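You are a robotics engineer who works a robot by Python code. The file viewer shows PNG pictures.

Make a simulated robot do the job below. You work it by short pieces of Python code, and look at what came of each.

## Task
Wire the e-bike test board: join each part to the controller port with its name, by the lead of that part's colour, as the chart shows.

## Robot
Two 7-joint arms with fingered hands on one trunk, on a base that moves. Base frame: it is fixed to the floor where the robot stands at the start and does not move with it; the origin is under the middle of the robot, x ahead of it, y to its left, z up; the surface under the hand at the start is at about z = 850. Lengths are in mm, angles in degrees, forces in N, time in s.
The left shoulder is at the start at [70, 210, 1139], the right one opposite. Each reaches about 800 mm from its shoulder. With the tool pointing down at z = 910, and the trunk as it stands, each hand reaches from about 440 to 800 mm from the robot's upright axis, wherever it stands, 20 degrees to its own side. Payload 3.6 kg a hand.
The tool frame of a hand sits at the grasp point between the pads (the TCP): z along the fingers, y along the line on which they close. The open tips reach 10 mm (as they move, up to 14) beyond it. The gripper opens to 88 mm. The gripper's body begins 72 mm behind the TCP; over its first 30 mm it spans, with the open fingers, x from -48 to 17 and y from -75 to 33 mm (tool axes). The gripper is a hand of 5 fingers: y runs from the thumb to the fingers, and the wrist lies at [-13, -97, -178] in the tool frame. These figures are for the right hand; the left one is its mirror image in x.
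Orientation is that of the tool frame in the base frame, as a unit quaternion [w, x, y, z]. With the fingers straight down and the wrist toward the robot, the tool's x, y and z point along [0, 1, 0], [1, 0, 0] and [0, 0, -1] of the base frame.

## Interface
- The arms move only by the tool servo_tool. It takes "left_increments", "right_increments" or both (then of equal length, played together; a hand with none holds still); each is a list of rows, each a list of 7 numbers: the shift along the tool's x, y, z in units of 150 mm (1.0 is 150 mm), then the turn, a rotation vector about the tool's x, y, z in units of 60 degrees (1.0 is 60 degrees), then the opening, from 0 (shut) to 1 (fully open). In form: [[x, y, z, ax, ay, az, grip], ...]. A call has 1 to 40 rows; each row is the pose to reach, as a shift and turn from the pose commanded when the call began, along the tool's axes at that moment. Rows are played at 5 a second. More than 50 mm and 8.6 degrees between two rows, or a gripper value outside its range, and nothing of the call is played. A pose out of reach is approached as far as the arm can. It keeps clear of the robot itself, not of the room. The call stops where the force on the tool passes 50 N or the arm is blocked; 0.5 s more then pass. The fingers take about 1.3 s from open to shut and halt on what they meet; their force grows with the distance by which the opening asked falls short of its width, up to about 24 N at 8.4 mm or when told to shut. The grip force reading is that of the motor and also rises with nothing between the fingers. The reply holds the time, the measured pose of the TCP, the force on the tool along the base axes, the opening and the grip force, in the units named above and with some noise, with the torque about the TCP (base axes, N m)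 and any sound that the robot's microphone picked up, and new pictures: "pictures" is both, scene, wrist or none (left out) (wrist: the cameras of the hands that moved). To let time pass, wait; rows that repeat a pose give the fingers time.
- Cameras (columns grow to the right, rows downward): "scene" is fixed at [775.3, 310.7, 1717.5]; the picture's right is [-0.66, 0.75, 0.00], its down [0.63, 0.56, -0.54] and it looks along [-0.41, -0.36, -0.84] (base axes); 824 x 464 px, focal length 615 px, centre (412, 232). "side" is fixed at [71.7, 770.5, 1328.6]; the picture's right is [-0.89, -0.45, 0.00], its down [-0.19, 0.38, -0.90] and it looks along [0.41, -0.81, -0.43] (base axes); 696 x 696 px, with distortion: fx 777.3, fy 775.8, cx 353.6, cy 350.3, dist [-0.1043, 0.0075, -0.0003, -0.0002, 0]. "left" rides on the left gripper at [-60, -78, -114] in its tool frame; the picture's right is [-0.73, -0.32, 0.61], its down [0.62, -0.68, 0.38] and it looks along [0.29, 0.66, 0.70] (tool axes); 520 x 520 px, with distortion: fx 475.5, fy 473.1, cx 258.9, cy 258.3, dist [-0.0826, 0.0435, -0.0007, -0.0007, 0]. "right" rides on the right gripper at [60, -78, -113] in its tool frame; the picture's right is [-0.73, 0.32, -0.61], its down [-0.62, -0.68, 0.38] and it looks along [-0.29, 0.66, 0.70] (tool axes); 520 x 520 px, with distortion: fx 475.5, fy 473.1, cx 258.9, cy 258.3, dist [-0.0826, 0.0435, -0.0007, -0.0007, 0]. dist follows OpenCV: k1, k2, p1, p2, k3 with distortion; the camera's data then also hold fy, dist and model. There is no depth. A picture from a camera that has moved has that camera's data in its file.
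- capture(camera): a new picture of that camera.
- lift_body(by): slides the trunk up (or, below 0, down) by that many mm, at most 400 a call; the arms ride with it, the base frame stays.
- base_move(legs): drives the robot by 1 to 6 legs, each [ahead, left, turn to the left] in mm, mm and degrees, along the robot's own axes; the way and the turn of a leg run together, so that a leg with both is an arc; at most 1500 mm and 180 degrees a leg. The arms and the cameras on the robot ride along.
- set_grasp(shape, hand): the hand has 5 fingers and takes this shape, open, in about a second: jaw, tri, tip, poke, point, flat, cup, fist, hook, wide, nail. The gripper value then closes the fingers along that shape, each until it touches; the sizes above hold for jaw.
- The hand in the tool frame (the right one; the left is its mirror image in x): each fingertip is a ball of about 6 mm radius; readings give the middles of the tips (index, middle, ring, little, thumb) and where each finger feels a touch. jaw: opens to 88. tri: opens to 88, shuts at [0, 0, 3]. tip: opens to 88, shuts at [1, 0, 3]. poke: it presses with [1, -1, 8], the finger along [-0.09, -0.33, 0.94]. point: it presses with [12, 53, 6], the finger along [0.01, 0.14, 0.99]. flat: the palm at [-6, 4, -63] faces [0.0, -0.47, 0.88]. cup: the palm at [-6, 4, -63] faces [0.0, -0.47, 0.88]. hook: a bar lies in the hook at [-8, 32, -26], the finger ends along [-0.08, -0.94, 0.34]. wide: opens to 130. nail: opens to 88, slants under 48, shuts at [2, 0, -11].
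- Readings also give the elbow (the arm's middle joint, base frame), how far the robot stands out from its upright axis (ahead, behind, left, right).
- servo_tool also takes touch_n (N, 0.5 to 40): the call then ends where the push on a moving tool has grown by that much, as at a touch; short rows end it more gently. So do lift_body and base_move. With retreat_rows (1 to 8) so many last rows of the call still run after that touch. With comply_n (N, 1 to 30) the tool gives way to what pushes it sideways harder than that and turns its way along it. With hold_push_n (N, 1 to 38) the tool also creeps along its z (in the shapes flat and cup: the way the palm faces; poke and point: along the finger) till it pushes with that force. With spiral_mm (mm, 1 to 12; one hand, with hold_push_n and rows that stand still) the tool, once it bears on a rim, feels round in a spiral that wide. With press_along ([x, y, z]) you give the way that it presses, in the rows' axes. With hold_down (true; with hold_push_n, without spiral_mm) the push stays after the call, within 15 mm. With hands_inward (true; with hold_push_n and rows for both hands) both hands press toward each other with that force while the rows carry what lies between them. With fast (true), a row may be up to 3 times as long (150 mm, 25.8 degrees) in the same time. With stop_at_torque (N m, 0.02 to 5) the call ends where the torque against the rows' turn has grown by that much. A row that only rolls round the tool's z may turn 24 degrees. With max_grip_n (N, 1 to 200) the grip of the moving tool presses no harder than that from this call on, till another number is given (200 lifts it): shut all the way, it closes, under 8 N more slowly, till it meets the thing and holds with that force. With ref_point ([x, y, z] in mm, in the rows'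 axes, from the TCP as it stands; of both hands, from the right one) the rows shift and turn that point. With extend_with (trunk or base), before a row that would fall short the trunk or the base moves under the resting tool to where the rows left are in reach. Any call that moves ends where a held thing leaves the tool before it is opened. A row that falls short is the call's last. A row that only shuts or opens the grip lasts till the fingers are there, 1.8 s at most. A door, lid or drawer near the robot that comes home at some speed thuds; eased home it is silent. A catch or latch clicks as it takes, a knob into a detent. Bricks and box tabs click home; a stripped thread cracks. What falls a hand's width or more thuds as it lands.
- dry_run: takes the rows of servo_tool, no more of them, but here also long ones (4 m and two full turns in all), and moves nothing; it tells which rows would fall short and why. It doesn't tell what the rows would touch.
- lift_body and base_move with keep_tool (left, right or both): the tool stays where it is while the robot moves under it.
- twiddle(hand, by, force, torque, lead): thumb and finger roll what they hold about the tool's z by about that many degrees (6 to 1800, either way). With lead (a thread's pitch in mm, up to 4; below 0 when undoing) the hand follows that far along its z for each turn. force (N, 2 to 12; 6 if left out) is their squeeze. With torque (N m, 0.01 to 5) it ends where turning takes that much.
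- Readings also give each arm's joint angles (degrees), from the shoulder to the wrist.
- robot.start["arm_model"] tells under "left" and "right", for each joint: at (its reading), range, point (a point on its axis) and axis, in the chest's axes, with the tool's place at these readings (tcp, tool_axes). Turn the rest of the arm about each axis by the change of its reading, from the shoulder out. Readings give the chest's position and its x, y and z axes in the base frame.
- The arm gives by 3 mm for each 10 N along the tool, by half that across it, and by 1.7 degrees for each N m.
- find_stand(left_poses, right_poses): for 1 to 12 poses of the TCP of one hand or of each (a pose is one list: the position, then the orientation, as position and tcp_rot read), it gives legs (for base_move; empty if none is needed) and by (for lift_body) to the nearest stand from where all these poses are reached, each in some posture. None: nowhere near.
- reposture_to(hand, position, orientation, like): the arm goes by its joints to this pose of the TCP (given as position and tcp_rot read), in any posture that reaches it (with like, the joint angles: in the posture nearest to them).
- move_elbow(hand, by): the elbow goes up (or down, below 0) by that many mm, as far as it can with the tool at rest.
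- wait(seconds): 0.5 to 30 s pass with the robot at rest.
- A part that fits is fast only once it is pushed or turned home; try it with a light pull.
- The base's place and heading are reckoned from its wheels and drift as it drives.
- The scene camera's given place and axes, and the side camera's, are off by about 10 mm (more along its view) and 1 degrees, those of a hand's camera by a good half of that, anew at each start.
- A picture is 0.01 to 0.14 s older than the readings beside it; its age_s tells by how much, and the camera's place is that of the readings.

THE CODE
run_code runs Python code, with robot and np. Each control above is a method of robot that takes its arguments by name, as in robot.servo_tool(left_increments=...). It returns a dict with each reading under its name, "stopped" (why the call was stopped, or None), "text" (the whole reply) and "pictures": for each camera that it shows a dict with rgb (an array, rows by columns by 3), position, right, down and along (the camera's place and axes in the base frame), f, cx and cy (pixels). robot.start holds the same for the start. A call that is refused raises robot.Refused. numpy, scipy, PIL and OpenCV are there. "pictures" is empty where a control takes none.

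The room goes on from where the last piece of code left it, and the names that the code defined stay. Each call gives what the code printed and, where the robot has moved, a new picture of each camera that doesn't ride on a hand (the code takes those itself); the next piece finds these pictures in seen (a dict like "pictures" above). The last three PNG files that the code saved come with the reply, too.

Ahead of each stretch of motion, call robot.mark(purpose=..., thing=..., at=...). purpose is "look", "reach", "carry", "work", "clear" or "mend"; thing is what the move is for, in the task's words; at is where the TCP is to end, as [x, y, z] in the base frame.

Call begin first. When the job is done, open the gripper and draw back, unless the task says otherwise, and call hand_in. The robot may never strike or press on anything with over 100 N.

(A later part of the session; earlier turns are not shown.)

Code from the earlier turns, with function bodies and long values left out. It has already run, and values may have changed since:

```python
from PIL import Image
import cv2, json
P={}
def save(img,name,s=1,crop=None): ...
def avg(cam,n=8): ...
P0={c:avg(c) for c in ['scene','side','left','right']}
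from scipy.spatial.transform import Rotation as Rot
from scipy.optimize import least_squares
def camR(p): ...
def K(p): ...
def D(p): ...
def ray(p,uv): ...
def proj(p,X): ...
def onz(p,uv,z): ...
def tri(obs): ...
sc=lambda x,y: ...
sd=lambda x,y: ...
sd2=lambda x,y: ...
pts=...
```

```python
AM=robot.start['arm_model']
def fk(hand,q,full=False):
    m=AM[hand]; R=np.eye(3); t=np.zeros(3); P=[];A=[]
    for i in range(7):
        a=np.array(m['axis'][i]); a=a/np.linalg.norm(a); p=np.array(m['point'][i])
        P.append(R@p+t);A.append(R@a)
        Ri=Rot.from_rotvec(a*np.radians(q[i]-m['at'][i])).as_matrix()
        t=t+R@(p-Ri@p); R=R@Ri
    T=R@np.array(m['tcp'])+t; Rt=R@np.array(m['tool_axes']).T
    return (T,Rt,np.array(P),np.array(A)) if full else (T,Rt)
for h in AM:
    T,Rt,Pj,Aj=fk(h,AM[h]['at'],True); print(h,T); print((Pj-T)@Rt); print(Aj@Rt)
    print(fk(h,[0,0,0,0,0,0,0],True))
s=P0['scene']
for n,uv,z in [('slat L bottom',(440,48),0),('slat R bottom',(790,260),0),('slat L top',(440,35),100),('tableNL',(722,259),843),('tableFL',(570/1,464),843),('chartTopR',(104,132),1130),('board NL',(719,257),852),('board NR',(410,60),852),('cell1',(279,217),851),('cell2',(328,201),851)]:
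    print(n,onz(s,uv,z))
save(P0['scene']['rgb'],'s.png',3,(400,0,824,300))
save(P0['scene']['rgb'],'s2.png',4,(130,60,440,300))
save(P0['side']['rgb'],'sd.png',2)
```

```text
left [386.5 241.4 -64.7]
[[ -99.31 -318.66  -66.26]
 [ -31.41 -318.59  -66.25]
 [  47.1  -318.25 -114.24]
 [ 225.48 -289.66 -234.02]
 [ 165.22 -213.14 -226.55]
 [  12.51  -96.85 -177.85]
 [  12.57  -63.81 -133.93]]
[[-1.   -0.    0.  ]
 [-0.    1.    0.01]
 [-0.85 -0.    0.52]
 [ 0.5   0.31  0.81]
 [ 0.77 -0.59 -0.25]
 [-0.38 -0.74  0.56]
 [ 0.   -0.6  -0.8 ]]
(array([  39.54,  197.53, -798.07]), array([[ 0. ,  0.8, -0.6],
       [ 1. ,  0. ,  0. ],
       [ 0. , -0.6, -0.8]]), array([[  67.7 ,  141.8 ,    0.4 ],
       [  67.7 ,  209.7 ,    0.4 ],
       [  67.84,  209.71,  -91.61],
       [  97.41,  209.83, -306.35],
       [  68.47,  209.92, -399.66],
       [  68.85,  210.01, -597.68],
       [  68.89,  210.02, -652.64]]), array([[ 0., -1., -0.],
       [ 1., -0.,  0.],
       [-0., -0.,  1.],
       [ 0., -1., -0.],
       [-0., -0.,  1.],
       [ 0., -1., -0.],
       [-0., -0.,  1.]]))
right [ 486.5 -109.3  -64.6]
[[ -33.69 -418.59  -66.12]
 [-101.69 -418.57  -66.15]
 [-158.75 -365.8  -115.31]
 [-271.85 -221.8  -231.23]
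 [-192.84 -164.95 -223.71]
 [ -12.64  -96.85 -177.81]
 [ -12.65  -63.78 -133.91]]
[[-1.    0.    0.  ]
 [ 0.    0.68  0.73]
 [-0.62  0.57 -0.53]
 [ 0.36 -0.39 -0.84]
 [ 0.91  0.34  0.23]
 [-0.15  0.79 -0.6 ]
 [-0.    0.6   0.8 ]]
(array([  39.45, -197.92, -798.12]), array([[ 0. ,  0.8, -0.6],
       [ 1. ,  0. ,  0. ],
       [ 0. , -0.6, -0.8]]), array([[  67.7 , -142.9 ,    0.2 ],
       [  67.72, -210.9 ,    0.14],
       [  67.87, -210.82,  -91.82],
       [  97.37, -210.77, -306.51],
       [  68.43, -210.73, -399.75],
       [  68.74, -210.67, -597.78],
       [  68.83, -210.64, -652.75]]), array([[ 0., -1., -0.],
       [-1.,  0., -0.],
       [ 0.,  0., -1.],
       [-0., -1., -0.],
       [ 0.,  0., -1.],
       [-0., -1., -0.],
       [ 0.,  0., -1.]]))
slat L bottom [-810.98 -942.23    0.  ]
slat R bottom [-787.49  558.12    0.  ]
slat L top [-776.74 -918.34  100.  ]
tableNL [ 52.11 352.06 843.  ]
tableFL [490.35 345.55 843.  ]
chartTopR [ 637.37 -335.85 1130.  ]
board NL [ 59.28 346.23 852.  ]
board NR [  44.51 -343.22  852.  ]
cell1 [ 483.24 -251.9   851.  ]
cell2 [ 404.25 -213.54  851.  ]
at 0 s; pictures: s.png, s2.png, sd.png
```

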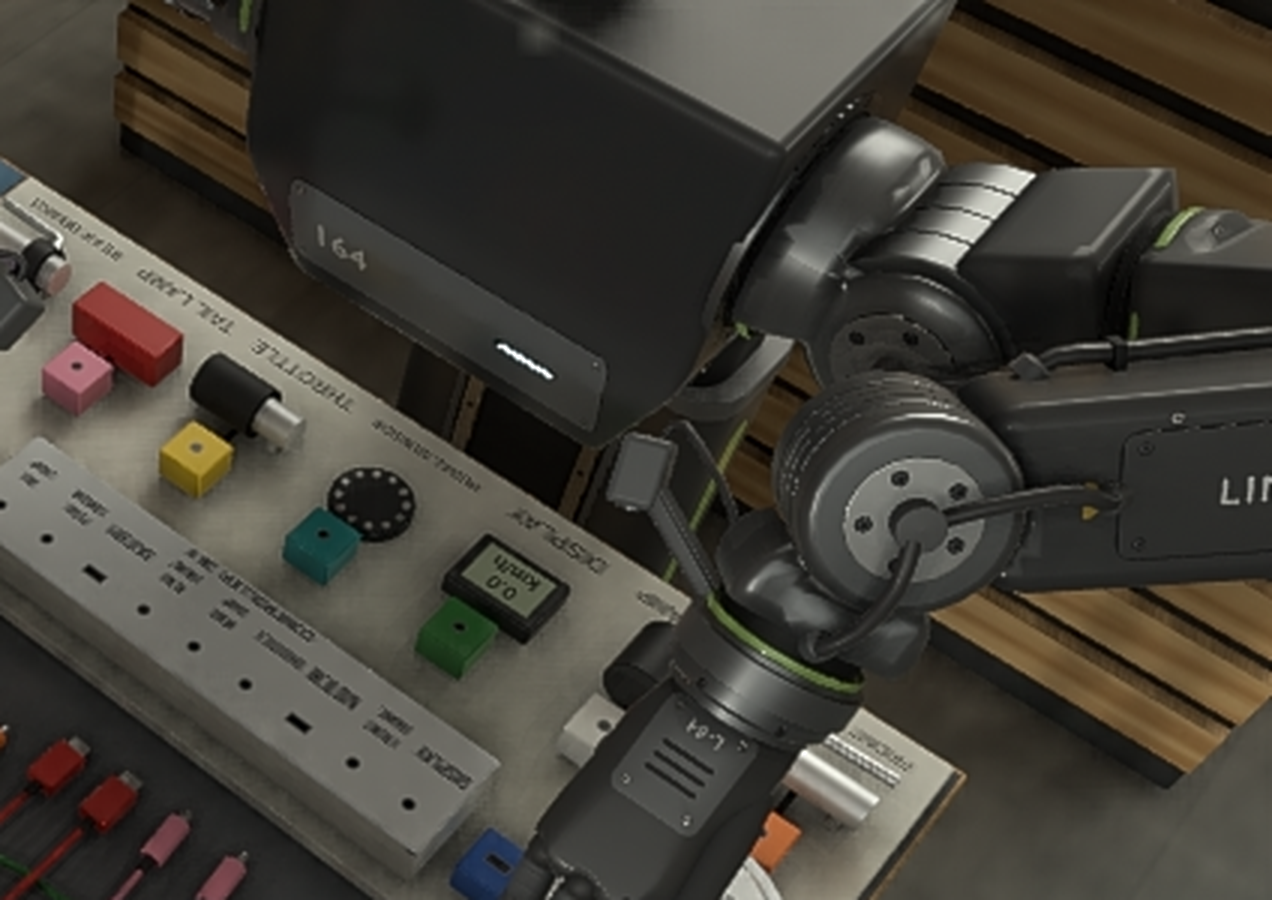

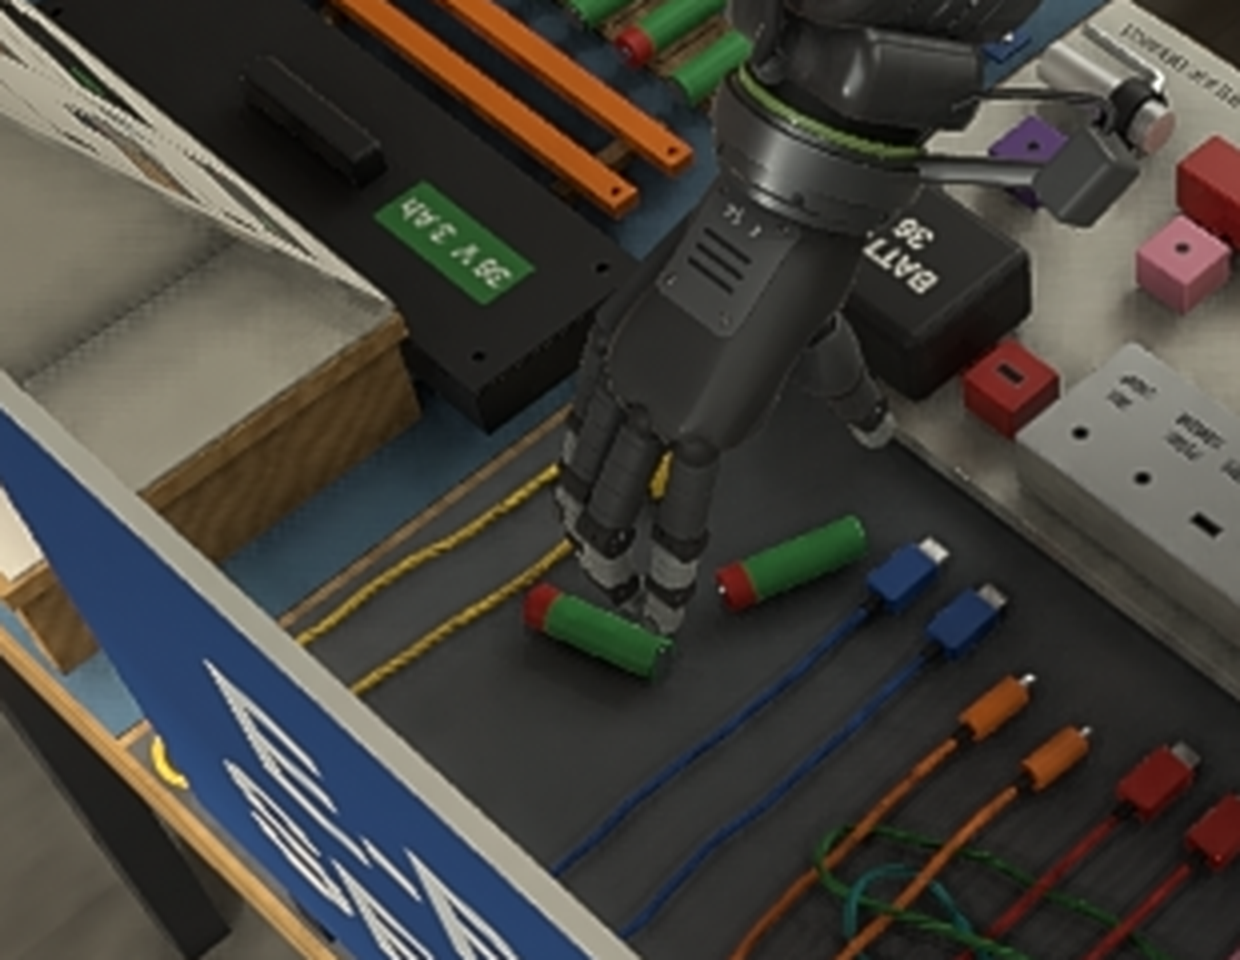

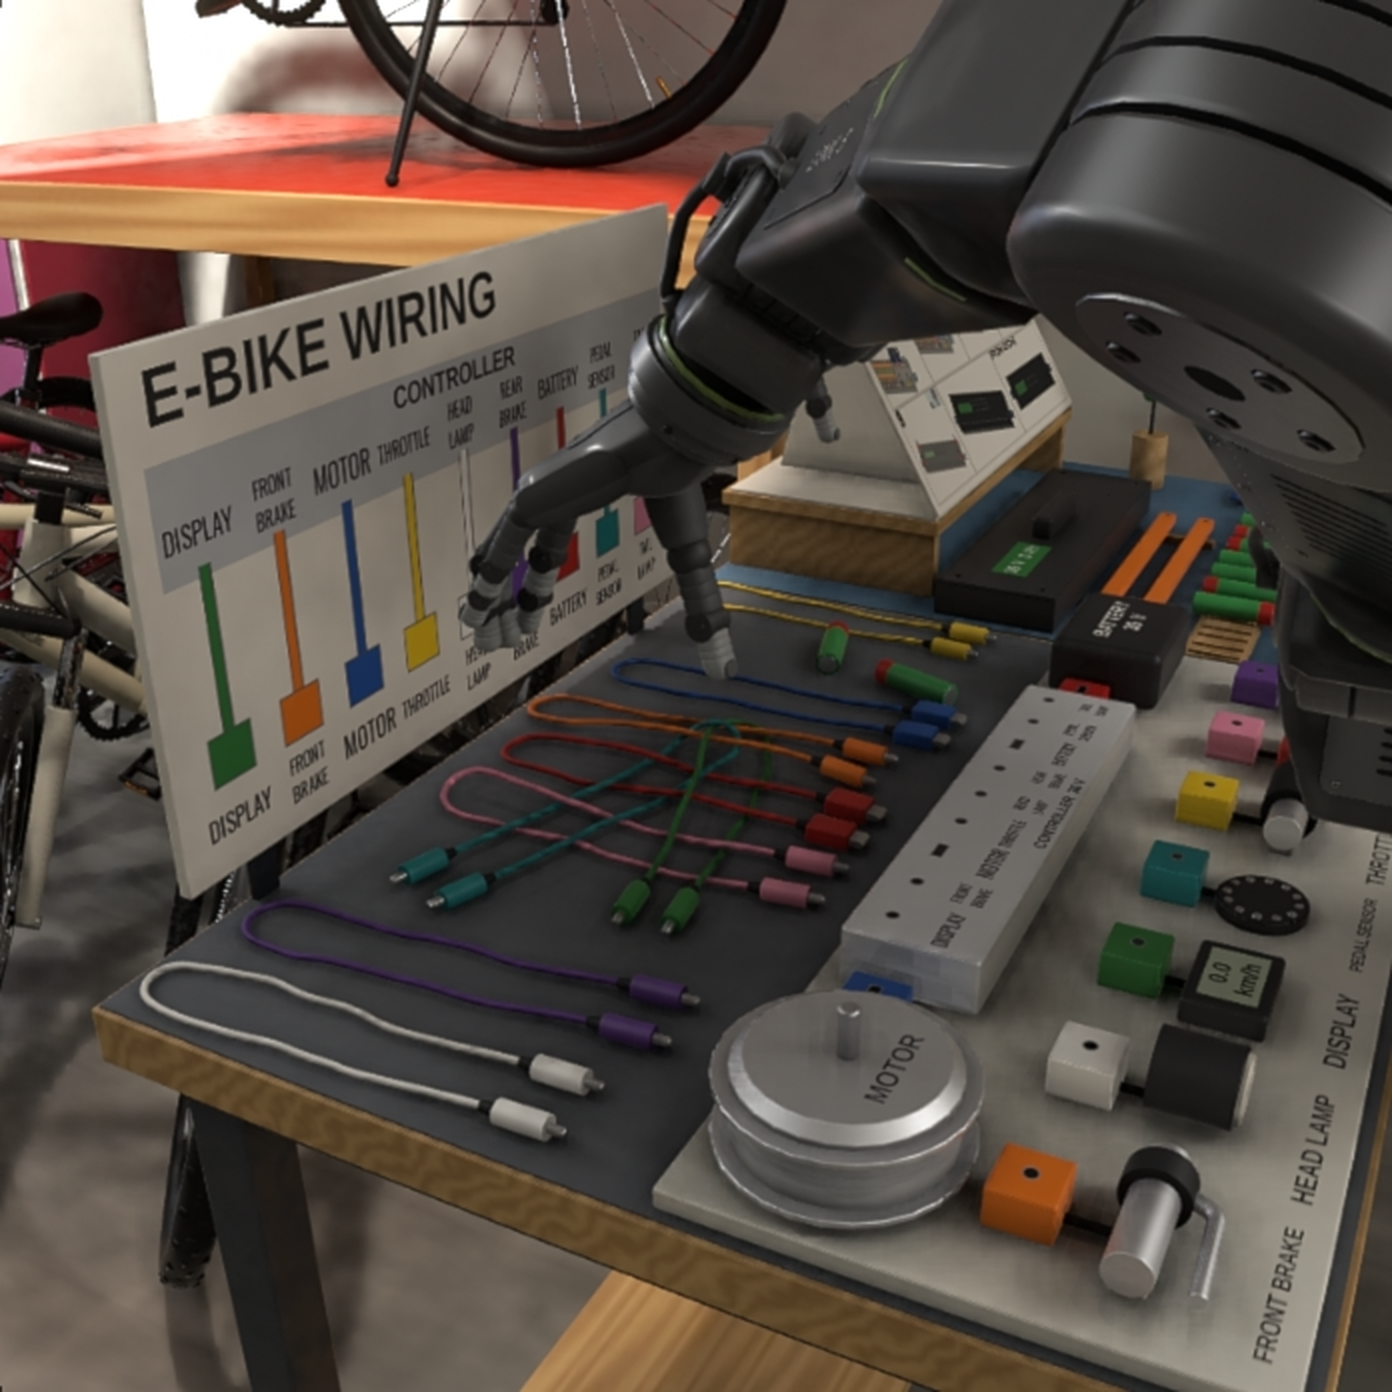

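```python
def q2R(q): return Rot.from_quat([q[1],q[2],q[3],q[0]]).as_matrix()
def R2q(R):
    q=Rot.from_matrix(R).as_quat(); return [q[3],q[0],q[1],q[2]]
h2=lambda x,y:(x/2-.5,y/2-.5)
OBS={k:{'scene':a,'side':b} for k,(a,b) in pts.items() if not k.startswith('ctl') and k!='board'}
OBS['pu1']['left']=h2(1001,786);OBS['pu2']['left']=h2(915,856)
OBS['wh1']={'scene':(1132/2,781/2),'side':sd2(919,948),'left':h2(787,890)}
OBS['wh2']={'scene':(1175/2,814/2),'side':sd2(843,1038),'left':h2(708,945)}
OBS['te1']={'scene':(884/2,816/2),'side':sd2(727,580),'left':h2(837,429)}
OBS['te2']={'side':sd2(646,531),'left':h2(813,361)}
for i,(a,b) in enumerate(zip([(215,285),(301,237),(313,330),(231,381),(359,203),(437,157),(446,247),(372,293),(490,125),(561,90),(567,173),(502,215)],
  [(463,281),(521,225),(560,265),(507,317),(566,182),(627,123),(664,169),(605,224),(675,77),(743,15),(774,70),(711,127)])):
    OBS['ch%d'%i]={'side':sd2(*a),'left':h2(*b)}
for i,(a,b) in enumerate(zip([(608,61),(673,25),(680,107),(618,145)],[(37,18),(132,101),(103,165),(13,90)])):
    OBS['chy%d'%i]={'side':sd2(*a),'right':h2(*b)}
st=robot.start
def tipw(r,h,i): return np.array(r[h+'_position'])+q2R(r[h+'_tcp_rot'])@np.array(r[h+'_fingertips'][i])
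KN=[(tipw(st,'left',4),'side',(718/2,660/2)),(tipw(st,'right',4),'side',(828/2,432/2)),(tipw(st,'right',4),'scene',(130+872/4,60+428/4))]
def adj(p,x):
    q=dict(p); q['position']=np.array(p['position'])+x[:3]; M=camR(p)@Rot.from_rotvec(np.radians(x[3:6])).as_matrix().T
    q['right'],q['down'],q['along']=M; return q
cams=['scene','side','left','right']; names=list(OBS)
X0=np.array([tri([(P0[c],uv) for c,uv in OBS[k].items()])[0] for k in names])
grp=[[i for i,k in enumerate(names) if k.startswith('c_')],[i for i,k in enumerate(names) if k.startswith('p_')],[i for i,k in enumerate(names) if k[:2] in('or','pi','gr','pu','wh','te')]]
def res(x):
    C={c:adj(P0[c],x[6*i:6*i+6]) for i,c in enumerate(cams)}; X=x[24:].reshape(-1,3); r=[]
    for i,c in enumerate(cams):
        s=1 if i<2 else .5
        r+=list(x[6*i:6*i+3]/(7*s))+list(x[6*i+3:6*i+6]/(.6*s))
        idx=[j for j,k in enumerate(names) if c in OBS[k]]
        r+=list(((proj(C[c],X[idx])-np.array([OBS[names[j]][c] for j in idx]))/.5).ravel())
    for Xk,c,uv in KN: r+=list((proj(C[c],Xk)-uv)/1.5)
    for g in grp: r+=list((X[g,2]-X[g,2].mean())/.3)
    return np.array(r)
sol=least_squares(res,np.r_[np.zeros(24),X0.ravel()],loss='soft_l1')
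print(sol.cost,sol.x[:24].reshape(4,6))
CORR={c:sol.x[6*i:6*i+6] for i,c in enumerate(cams)}
C0={c:adj(P0[c],CORR[c]) for c in cams}
W={k:sol.x[24:].reshape(-1,3)[i] for i,k in enumerate(names)}
for k in W: print(k,W[k])
zp=W['pu1'][2]
for n,uv in [('ye1',sd(577,107)),('ye2',sd(539,138))]:
    W[n]=onz(C0['side'],uv,zp); print(n,W[n])
print('chart top',tri([(C0['scene'],(104,132)),(C0['side'],(667/2,204/2))]))
print('motor shaft',onz(C0['side'],sd(337,857),930))
print('batt',tri([(C0['scene'],sc(188,255)),(C0['side'],sd(957,152))]))
```

```text
23.595761499836406 [[-4.93 -2.47  3.01  0.37  0.15  1.06]
 [ 0.27  4.06  8.73  0.15 -0.28  0.48]
 [-1.34 -5.52  2.16 -0.39  0.23 -0.81]
 [ 0.33  0.41 -1.58  0.02 -0.02 -0.01]]
c_pink [ 294.66 -150.31  896.93]
c_teal [ 294.52 -114.39  896.91]
c_red [294.49 -78.51 896.94]
c_purple [294.66 -42.52 896.94]
c_white [294.77  -6.43 896.92]
c_yellow [294.63  29.33 896.95]
c_blue [294.67  65.51 896.95]
c_orange [294.66 101.18 896.95]
c_green [294.73 137.12 897.  ]
p_purple [ 177.82 -290.6   885.39]
p_pink [ 178.03 -196.03  885.38]
p_yellow [ 177.9  -101.04  885.41]
p_teal [177.98  -6.5  885.41]
p_green [178.08  88.25 885.43]
p_white [177.99 182.84 885.4 ]
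p_red [ 284.27 -201.93  885.41]
p_blue [283.9  187.66 885.52]
blue1 [ 381.38 -174.36  857.01]
blue2 [ 381.05 -136.65  857.95]
or1 [402.57 -97.98 857.86]
or2 [403.66 -63.38 857.97]
red1 [384.48 -24.47 857.64]
red2 [381.86  11.2  858.07]
pink1 [378.62  47.95 857.94]
pink2 [377.95  86.02 857.78]
gr1 [422.88 128.6  857.92]
gr2 [452.54 133.04 857.77]
pu1 [397.51 202.   857.87]
pu2 [394.11 237.49 857.77]
wh1 [406.82 281.23 857.79]
wh2 [405.48 316.95 857.74]
te1 [545.3  167.04 857.8 ]
te2 [580.58 155.68 857.88]
ch0 [649.07 242.04 963.29]
ch1 [648.7  208.61 963.35]
ch2 [649.01 209.05 934.46]
ch3 [649.55 241.47 933.43]
ch4 [649.37 183.73 962.89]
ch5 [648.1  150.94 963.96]
ch6 [649.24 150.54 934.17]
ch7 [649.35 183.45 934.02]
ch8 [648.47 126.04 963.87]
ch9 [648.53  92.47 962.63]
ch10 [648.59  92.97 933.71]
ch11 [648.25 125.67 934.22]
chy0 [647.3   70.36 964.18]
chy1 [647.53  36.26 964.  ]
chy2 [647.19  35.85 934.49]
chy3 [646.37  69.85 934.82]
ye1 [ 405.49 -323.84  857.87]
ye2 [ 408.85 -287.78  857.87]
chart top (array([ 651.96, -286.33, 1177.19]), [1.6, 1.6])
motor shaft [268.52 262.06 930.  ]
batt (array([ 241.39, -231.87,  906.23]), [1.2, 1.2])
at 0 s; pictures: none, as the robot has not moved
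```

```python
import time
def Rx(a): c,s=np.cos(a),np.sin(a); return np.array([[1,0,0],[0,c,-s],[0,s,c]])
def Ry(a): c,s=np.cos(a),np.sin(a); return np.array([[c,0,s],[0,1,0],[-s,0,c]])
def Rz(a): c,s=np.cos(a),np.sin(a); return np.array([[c,-s,0],[s,c,0],[0,0,1]])
SG={'left':1,'right':-1}
RT0=np.array([[0,.797,-.604],[1,0,0],[0,-.604,-.797]])
U0=np.array([29.6,0,-306.7]);F0=np.array([-28.6,0,-291.3])
LIM=np.array(AM['left']['range'])
nrm=lambda v:np.array(v,float)/np.linalg.norm(v)
def ik_all(hand,T,R,chest=(2.3,.8,1138.5),hd=0,step=6):
    """all postures by swivel; returns list of (margin,q,elbow,wrist) in base frame"""
    g=SG[hand]; Rc=Rz(np.radians(hd)); T=Rc.T@(np.array(T)-chest); R=Rc.T@R
    S=np.array([67.7,g*210.3,.3]); Wr=T+R@np.array([g*12.6,-96.9,-177.8]); d=Wr-S; L=np.linalg.norm(d)
    lu,lf=np.linalg.norm(U0),np.linalg.norm(F0)
    if L>lu+lf-1 or L<100: return []
    q4=np.arccos((L*L-lu*lu-lf*lf)/(2*lu*lf))+np.arctan2(29.6,306.7)+np.arctan2(28.6,291.3)
    d0=U0+Ry(-q4)@F0; u0=d0/L; e0=nrm(U0-u0*(U0@u0)); B0=np.c_[u0,e0,np.cross(u0,e0)]
    u=d/L; a=nrm(np.cross(u,[.01,.02,1])); b=np.cross(u,a); out=[]
    for sw in np.radians(np.arange(0,360,step)):
        e=a*np.cos(sw)+b*np.sin(sw); M=np.c_[u,e,np.cross(u,e)]@B0.T
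        # M=Ry(-q1)Rx(g q2)Rz(g q3)
        s2=-M[1,2]; a2=np.arcsin(np.clip(s2,-1,1)); a1=np.arctan2(M[0,2],M[2,2]); a3=np.arctan2(M[1,0],M[1,1])
        N=(M@Ry(-q4)).T@R@RT0.T
        b6=np.arccos(np.clip(N[2,2],-1,1)); b5=np.arctan2(N[1,2],N[0,2]); b7=np.arctan2(N[2,1],-N[2,0])
        for (c1,c2,c3) in [(a1,a2,a3),(a1+np.pi,np.pi-a2,a3+np.pi)]:
            for (c5,c6,c7) in [(b5,b6,b7),(b5+np.pi,-b6,b7+np.pi)]:
                q=np.degrees([-c1,g*c2,g*c3,q4,g*c5,-c6,g*c7]); q=(q+180)%360-180
                m=np.min(np.r_[q-LIM[:,0],LIM[:,1]-q])
                if m>-15: out.append((m,q,Rc@(S+M@U0)+chest,Rc@Wr+chest))
    return sorted(out,key=lambda o:-o[0])
for h in SG:
    o=ik_all(h,st[h+'_position'],q2R(st[h+'_tcp_rot']),step=2)
    b=min(o,key=lambda x:np.abs(x[1]-st[h+'_joint angles']).sum()); print(b,st[h+'_joint angles'],st[h+'_elbow'])
def Rpick(hand,pyaw,a,sg=1):
    """pin direction yaw (deg), fingers tilted a toward the pin; sg=1: pin on the index side"""
    p=np.array([np.cos(np.radians(pyaw)),np.sin(np.radians(pyaw)),0]); dn=np.array([0,0,-1.]); a=np.radians(a)
    z=p*np.sin(a)+dn*np.cos(a); x=(p*np.cos(a)-dn*np.sin(a))*(-SG[hand])*sg
    return np.c_[x,np.cross(z,x),z]
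def Rins(hand,fyaw,a,sg=1):
    """pin down; fingers point along yaw fyaw, a below the horizontal"""
    f=np.array([np.cos(np.radians(fyaw)),np.sin(np.radians(fyaw)),0]); dn=np.array([0,0,-1.]); a=np.radians(a)
    z=dn*np.sin(a)+f*np.cos(a); x=(dn*np.cos(a)-f*np.sin(a))*(-SG[hand])*sg
    return np.c_[x,np.cross(z,x),z]
print('chest corner',tri([(C0['scene'],(400+597/3,445/3)),(C0['side'],(1310/2,822/2))]))
```

```text
(np.float64(2.8964789259821373), array([ -1.12, 121.19,  19.03, 141.1 ,  87.96, -56.84,  67.4 ]), array([ 101.24,  468.46, 1305.33]), array([ 294.16,  255.23, 1250.66])) [-0.3, 121.4, 18.4, 141.6, 88.2, -56.6, 67.4] [99.2, 467.7, 1308.8]
(np.float64(14.226105664606422), array([ 132.82,   38.37, -117.62,  119.02,   81.98,  -66.77,   81.24]), array([ 267.63, -379.33, 1303.24]), array([ 393.75, -120.55, 1250.32])) [133.1, 38.4, -117.6, 119.5, 82.1, -66.9, 81.6] [266.5, -380.6, 1304.8]
chest corner (array([104.5 ,  99.84, 982.09]), [1.9, 1.9])
at 0 s; pictures: none, as the robot has not moved
```

```python
def boxd(p,lo,hi): return np.linalg.norm(np.maximum(0,np.maximum(np.array(lo)-p,p-np.array(hi))),axis=-1)
def clear(hand,T,R,E,Wr,chest):
    ch=np.array(chest); P=np.linspace(E,Wr,5); rad=np.array([62,52,46,44,46])
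    cam=T+R@np.array([-SG[hand]*60,-78,-113]); P=np.r_[P,[cam],[T+R@np.array([0,-20,-90])]]; rad=np.r_[rad,22,40]
    d=[boxd(P-ch,(-100,-130,-150),(140,130,300)),boxd(P-ch,(-200,-90,-900),(20,90,0)),boxd(P,(645,-290,850),(660,285,1180)),boxd(P,(50,-900,0),(660,350,895)),boxd(P,(470,-900,850),(700,-370,1120))]
    return np.min(np.array(d)-rad)
def feas(hand,T,R,chest,step=10,hd=0):
    best=(-99,None)
    for m,q,E,Wr in ik_all(hand,T,R,chest,hd,step):
        if m<=best[0]: break
        s=min(m,clear(hand,np.array(T),R,E,Wr,chest))
        if s>best[0]: best=(s,q,E)
    return best
W['p_orange']=np.array([178,277.5,885.4])
PL={'ye1':180,'ye2':180,'blue1':180,'blue2':180,'or1':180,'or2':180,'red1':180,'red2':180,'pink1':180,'pink2':180,'pu1':180,'pu2':180,'wh1':180,'wh2':180,'gr1':100,'gr2':100,'te1':65,'te2':65}
SK=[k for k in W if k[:2] in('c_','p_')]
t=time.time()
for bx in [0,-60,-120]:
  for h in [60,160,250]:
    ch=(bx,0,1139+h); print('== bx',bx,'h',h)
    print(' pick',' '.join('%s:%d/%d'%(k,feas('left',W[k],Rpick('left',y,40),ch)[0],feas('right',W[k],Rpick('right',y,40),ch)[0]) for k,y in PL.items()))
    for hand in SG:
        print(' ',hand,end=' ')
        for k in ['c_pink','c_red','c_white','c_blue','c_green','p_red','p_blue','p_purple','p_yellow','p_teal','p_green','p_orange']:
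            ok=[y for y in range(-180,180,15) if feas(hand,W[k]+[0,0,20],Rins(hand,y,40),ch,20)[0]>5]
            print(k,(ok[0],ok[-1],len(ok)) if ok else '-',end=' ')
        print()
print(time.time()-t)
```

```text
== bx 0 h 60
 pick ye1:-99/-46 ye2:-99/-46 blue1:-9/-9 blue2:-8/-8 or1:-8/-8 or2:-8/-8 red1:-8/-8 red2:-7/-7 pink1:-8/-8 pink2:-8/-8 pu1:-8/-8 pu2:-8/-99 wh1:-8/-99 wh2:-8/-99 gr1:-11/-8 gr2:-99/-8 te1:-9/-8 te2:-99/-8
  left c_pink (-120, -15, 8) c_red (-120, -30, 7) c_white (-120, -45, 6) c_blue (-120, -60, 5) c_green (-105, -45, 5) p_red (-120, -30, 7) p_blue (-90, -45, 4) p_purple (-105, -60, 4) p_yellow (-150, -75, 6) p_teal (-150, -90, 5) p_green (-165, -90, 6) p_orange (-135, -30, 8) 
  right c_pink (45, 90, 4) c_red (60, 120, 5) c_white (60, 120, 5) c_blue (45, 120, 6) c_green (15, 120, 8) p_red (30, 90, 5) p_blue (30, 120, 7) p_purple (15, 135, 9) p_yellow (90, 165, 6) p_teal (90, 165, 6) p_green (75, 150, 6) p_orange (60, 105, 4) 
== bx 0 h 160
 pick ye1:-99/-46 ye2:-99/-46 blue1:-99/-9 blue2:-8/-8 or1:-8/-8 or2:-8/-8 red1:-8/-8 red2:-7/-7 pink1:-8/-8 pink2:-8/-8 pu1:-8/-99 pu2:-8/-99 wh1:-8/-99 wh2:-10/-99 gr1:-99/-8 gr2:-99/-8 te1:-99/-8 te2:-99/-8
  left c_pink (-120, 15, 10) c_red (-120, 30, 11) c_white (-120, 30, 11) c_blue (-120, 45, 12) c_green (-120, 60, 13) p_red (-105, 15, 9) p_blue (-120, 75, 14) p_purple (-105, -15, 7) p_yellow (-135, -15, 9) p_teal (-165, -15, 11) p_green (-135, 15, 11) p_orange (-105, 105, 14) 
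  right c_pink (-60, 120, 13) c_red (-45, 120, 12) c_white (-30, 120, 11) c_blue (-30, 120, 11) c_green (-15, 120, 10) p_red (-90, 120, 15) p_blue (-15, 120, 10) p_purple (-105, 105, 14) p_yellow (-15, 135, 11) p_teal (15, 150, 10) p_green (15, 150, 10) p_orange (0, 105, 8) 
== bx 0 h 250
 pick ye1:-99/-99 ye2:-99/-99 blue1:-99/-9 blue2:-99/-8 or1:-99/-99 or2:-99/-99 red1:-99/-99 red2:-99/-99 pink1:-8/-99 pink2:-8/-99 pu1:-99/-99 pu2:-99/-99 wh1:-99/-99 wh2:-99/-99 gr1:-99/-8 gr2:-99/-8 te1:-99/-99 te2:-99/-99
  left c_pink (-105, 30, 10) c_red (-120, 30, 11) c_white (-120, 45, 12) c_blue (-120, 60, 13) c_green (-120, 60, 13) p_red (-105, 30, 10) p_blue (-105, 90, 14) p_purple (-90, -15, 6) p_yellow (-135, -15, 9) p_teal (-150, -15, 10) p_green (-135, 15, 11) p_orange (-120, 105, 16) 
  right c_pink (-75, 120, 14) c_red (-60, 120, 13) c_white (-45, 120, 12) c_blue (-30, 120, 11) c_green (-30, 105, 10) p_red (-90, 105, 14) p_blue (-30, 105, 10) p_purple (-105, 120, 16) p_yellow (-15, 150, 12) p_teal (15, 150, 10) p_green (15, 135, 9) p_orange (15, 90, 6) 
== bx -60 h 60
 pick ye1:-99/-99 ye2:-99/-99 blue1:-99/-9 blue2:-8/-8 or1:-8/-8 or2:-8/-8 red1:-8/-8 red2:-7/-7 pink1:-8/-8 pink2:-8/-8 pu1:-8/-99 pu2:-8/-99 wh1:-99/-99 wh2:-99/-99 gr1:-99/-8 gr2:-99/-8 te1:-99/-8 te2:-99/-8
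  left c_pink (-105, 0, 8) c_red (-105, 0, 8) c_white (-105, -30, 6) c_blue (-105, -30, 6) c_green (-90, -30, 5) p_red (-105, 0, 8) p_blue (-75, -15, 5) p_purple (-105, -45, 5) p_yellow (-135, -45, 7) p_teal (-135, -75, 5) p_green (-135, -75, 5) p_orange (-120, -15, 8) 
  right c_pink (30, 90, 5) c_red (30, 105, 6) c_white (30, 105, 6) c_blue (0, 105, 8) c_green (0, 105, 8) p_red (15, 75, 5) p_blue (0, 105, 8) p_purple (15, 120, 8) p_yellow (75, 135, 5) p_teal (75, 135, 5) p_green (45, 135, 7) p_orange (45, 105, 5) 
== bx -60 h 160
 pick ye1:-99/-99 ye2:-99/-99 blue1:-99/-9 blue2:-99/-8 or1:-99/-99 or2:-99/-99 red1:-99/-8 red2:-7/-99 pink1:-8/-99 pink2:-8/-99 pu1:-99/-99 pu2:-99/-99 wh1:-99/-99 wh2:-99/-99 gr1:-99/-8 gr2:-99/-8 te1:-99/-8 te2:-99/-99
  left c_pink (-105, 30, 10) c_red (-105, 30, 10) c_white (-105, 45, 11) c_blue (-105, 60, 12) c_green (-105, 60, 12) p_red (-105, 30, 10) p_blue (-90, 75, 12) p_purple (-90, 0, 7) p_yellow (-135, 15, 11) p_teal (-150, 15, 12) p_green (-150, 30, 13) p_orange (-105, 105, 15) 
  right c_pink (-60, 105, 12) c_red (-60, 105, 12) c_white (-45, 105, 11) c_blue (-45, 105, 11) c_green (-30, 105, 10) p_red (-75, 90, 12) p_blue (-30, 105, 10) p_purple (-105, 135, 16) p_yellow (-45, 120, 12) p_teal (-15, 150, 12) p_green (-15, 135, 11) p_orange (0, 105, 8) 
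== bx -60 h 250
 pick ye1:-99/-99 ye2:-99/-99 blue1:-99/-99 blue2:-99/-99 or1:-99/-99 or2:-99/-99 red1:-99/-99 red2:-99/-99 pink1:-99/-99 pink2:-99/-99 pu1:-99/-99 pu2:-99/-99 wh1:-99/-99 wh2:-99/-99 gr1:-99/-8 gr2:-99/-8 te1:-99/-99 te2:-99/-99
  left c_pink (-90, 45, 10) c_red (-105, 45, 11) c_white (-105, 60, 12) c_blue (-105, 60, 12) c_green (-90, 75, 12) p_red (-90, 30, 9) p_blue (-90, 90, 13) p_purple (-75, 0, 6) p_yellow (-120, 15, 10) p_teal (-135, 15, 11) p_green (-135, 45, 13) p_orange (-105, 105, 15) 
  right c_pink (-75, 90, 12) c_red (-60, 105, 12) c_white (-60, 105, 12) c_blue (-45, 105, 11) c_green (-45, 90, 10) p_red (-90, 90, 13) p_blue (-30, 90, 9) p_purple (-120, 135, 17) p_yellow (-45, 120, 12) p_teal (-15, 135, 11) p_green (-15, 120, 10) p_orange (0, 90, 7) 
== bx -120 h 60
 pick ye1:-99/-99 ye2:-99/-99 blue1:-99/-99 blue2:-99/-13 or1:-99/-99 or2:-99/-99 red1:-99/-99 red2:-99/-99 pink1:-8/-99 pink2:-8/-99 pu1:-99/-99 pu2:-99/-99 wh1:-99/-99 wh2:-99/-99 gr1:-99/-8 gr2:-99/-8 te1:-99/-8 te2:-99/-99
  left c_pink (-90, 15, 8) c_red (-90, 15, 8) c_white (-90, 30, 9) c_blue (-90, 45, 10) c_green (-90, 60, 8) p_red (-90, 15, 8) p_blue (-75, 60, 7) p_purple (-90, -15, 6) p_yellow (-120, -15, 8) p_teal (-120, -45, 6) p_green (-120, -45, 6) p_orange (-90, -15, 6) 
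  right c_pink (-60, 90, 8) c_red (-45, 90, 9) c_white (-45, 90, 10) c_blue (-30, 90, 9) c_green (-15, 90, 8) p_red (0, 75, 6) p_blue (-15, 90, 8) p_purple (0, 90, 7) p_yellow (45, 120, 6) p_teal (45, 120, 6) p_green (15, 120, 8) p_orange (15, 105, 7) 
== bx -120 h 160
 pick ye1:-99/-99 ye2:-99/-99 blue1:-99/-99 blue2:-99/-99 or1:-99/-99 or2:-99/-99 red1:-99/-99 red2:-99/-99 pink1:-99/-99 pink2:-99/-99 pu1:-99/-99 pu2:-99/-99 wh1:-99/-99 wh2:-99/-99 gr1:-99/-8 gr2:-99/-8 te1:-99/-99 te2:-99/-99
  left c_pink (-90, 30, 9) c_red (-90, 30, 9) c_white (-90, 60, 11) c_blue (-90, 60, 11) c_green (-90, 75, 12) p_red (-90, 30, 9) p_blue (-75, 75, 11) p_purple (-90, 0, 7) p_yellow (-120, 15, 10) p_teal (-120, 45, 12) p_green (-120, 45, 12) p_orange (-90, 90, 13) 
  right c_pink (-75, 90, 12) c_red (-60, 90, 11) c_white (-60, 90, 11) c_blue (-45, 90, 10) c_green (-30, 90, 9) p_red (-75, 75, 11) p_blue (-30, 90, 9) p_purple (-90, 90, 13) p_yellow (-45, 120, 12) p_teal (-45, 120, 12) p_green (-15, 120, 10) p_orange (0, 90, 7) 
== bx -120 h 250
 pick ye1:-99/-99 ye2:-99/-99 blue1:-99/-99 blue2:-99/-99 or1:-99/-99 or2:-99/-99 red1:-99/-99 red2:-99/-99 pink1:-99/-99 pink2:-99/-99 pu1:-99/-99 pu2:-99/-99 wh1:-99/-99 wh2:-99/-99 gr1:-99/-99 gr2:-99/-99 te1:-99/-99 te2:-99/-99
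  left c_pink (-75, 45, 9) c_red (-90, 45, 10) c_white (-90, 60, 11) c_blue (-90, 75, 12) c_green (-75, 75, 11) p_red (-75, 15, 7) p_blue (-75, 90, 12) p_purple (-75, -15, 5) p_yellow (-105, 30, 10) p_teal (-120, 45, 12) p_green (-120, 60, 13) p_orange (-150, 105, 14) 
  right c_pink (-75, 75, 11) c_red (-75, 90, 12) c_white (-60, 90, 11) c_blue (-60, 90, 11) c_green (-45, 75, 9) p_red (-90, 75, 12) p_blue (-30, 75, 8) p_purple (-105, 150, 14) p_yellow (-60, 120, 13) p_teal (-45, 120, 12) p_green (-30, 105, 10) p_orange (0, 75, 6) 
44.01966094970703
at 0 s; pictures: none, as the robot has not moved
```

```python
robot.mark(purpose='reach',thing='plug of the first lead',at=[400,-80,900])
r=robot.set_grasp(shape='tip',hand='right'); 
r=robot.set_grasp(shape='tip',hand='left'); print(r['text'])
Q={c:avg(c,4) for c in cams}
save(Q['side']['rgb'],'sd.png',5,(210,150,450,370))
save(Q['right']['rgb'],'r.png',2)
save(Q['scene']['rgb'],'s.png',3,(240,60,720,380))
print(tri([(C0['scene'],(130+405/4,60+318/4)),(C0['side'],(938/2,515/2))]))
print(tri([(C0['scene'],(130+487/4,60+400/4)),(C0['side'],(1055/2,600/2))]))
```

```text
time: 1.8
left_position: [391.5, 242.2, 1073.3]
left_tcp_rot: [0.0, 0.706, 0.708, -0.002]
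left_force: [0.6, 0.7, -0.2]
left_moment: [-0.01, 0.05, 0.02]
left_gripper_width: 87.9
left_grasp_force: 0.1
left_shape: tip
left_fingertips: [[-1.9, 48.4, 1.6], [7.9, -3.1, -35.8], [21.9, -5.7, -42.3], [30.9, -6.8, -47.4], [0.1, -49.9, 0.7]]
left_joint angles: [-0.4, 121.6, 18.5, 141.5, 88.3, -56.6, 67.3]
left_elbow: [98.7, 467.3, 1305.5]
right_position: [490.7, -107.9, 1072.8]
right_tcp_rot: [0.0, 0.707, 0.707, -0.001]
right_force: [0.8, 0.8, 0.2]
right_moment: [0.01, 0.01, -0.02]
right_gripper_width: 86.1
right_grasp_force: 0.2
right_shape: tip
right_fingertips: [[0.8, 48.3, 2.9], [-8.8, -2.7, -39.6], [-21.3, -6.4, -46.1], [-30.5, -6.3, -52.4], [0.1, -50.1, 0.6]]
right_joint angles: [133.1, 38.4, -117.6, 119.3, 82.2, -67.0, 81.4]
right_elbow: [266.7, -380.6, 1305.4]
trunk travel left (down, up): [-675.0, 265.0]
robot x, y, heading: [-2.1, 2.5, 0.0]
stands out: [547.0, 267.0, 544.0, 452.0]
chest position: [2.3, 0.8, 1138.5]
chest axes: [[1.0, 0.0, -0.002], [0.0, 1.0, -0.0005], [0.002, 0.0005, 1.0]]
(array([ 459.8 , -387.86,  927.2 ]), [2.6, 2.6])
(array([ 395.16, -437.36,  825.91]), [36.0, 36.0])
at 2 s; pictures: scene, side, sd.png, r.png, s.png
```

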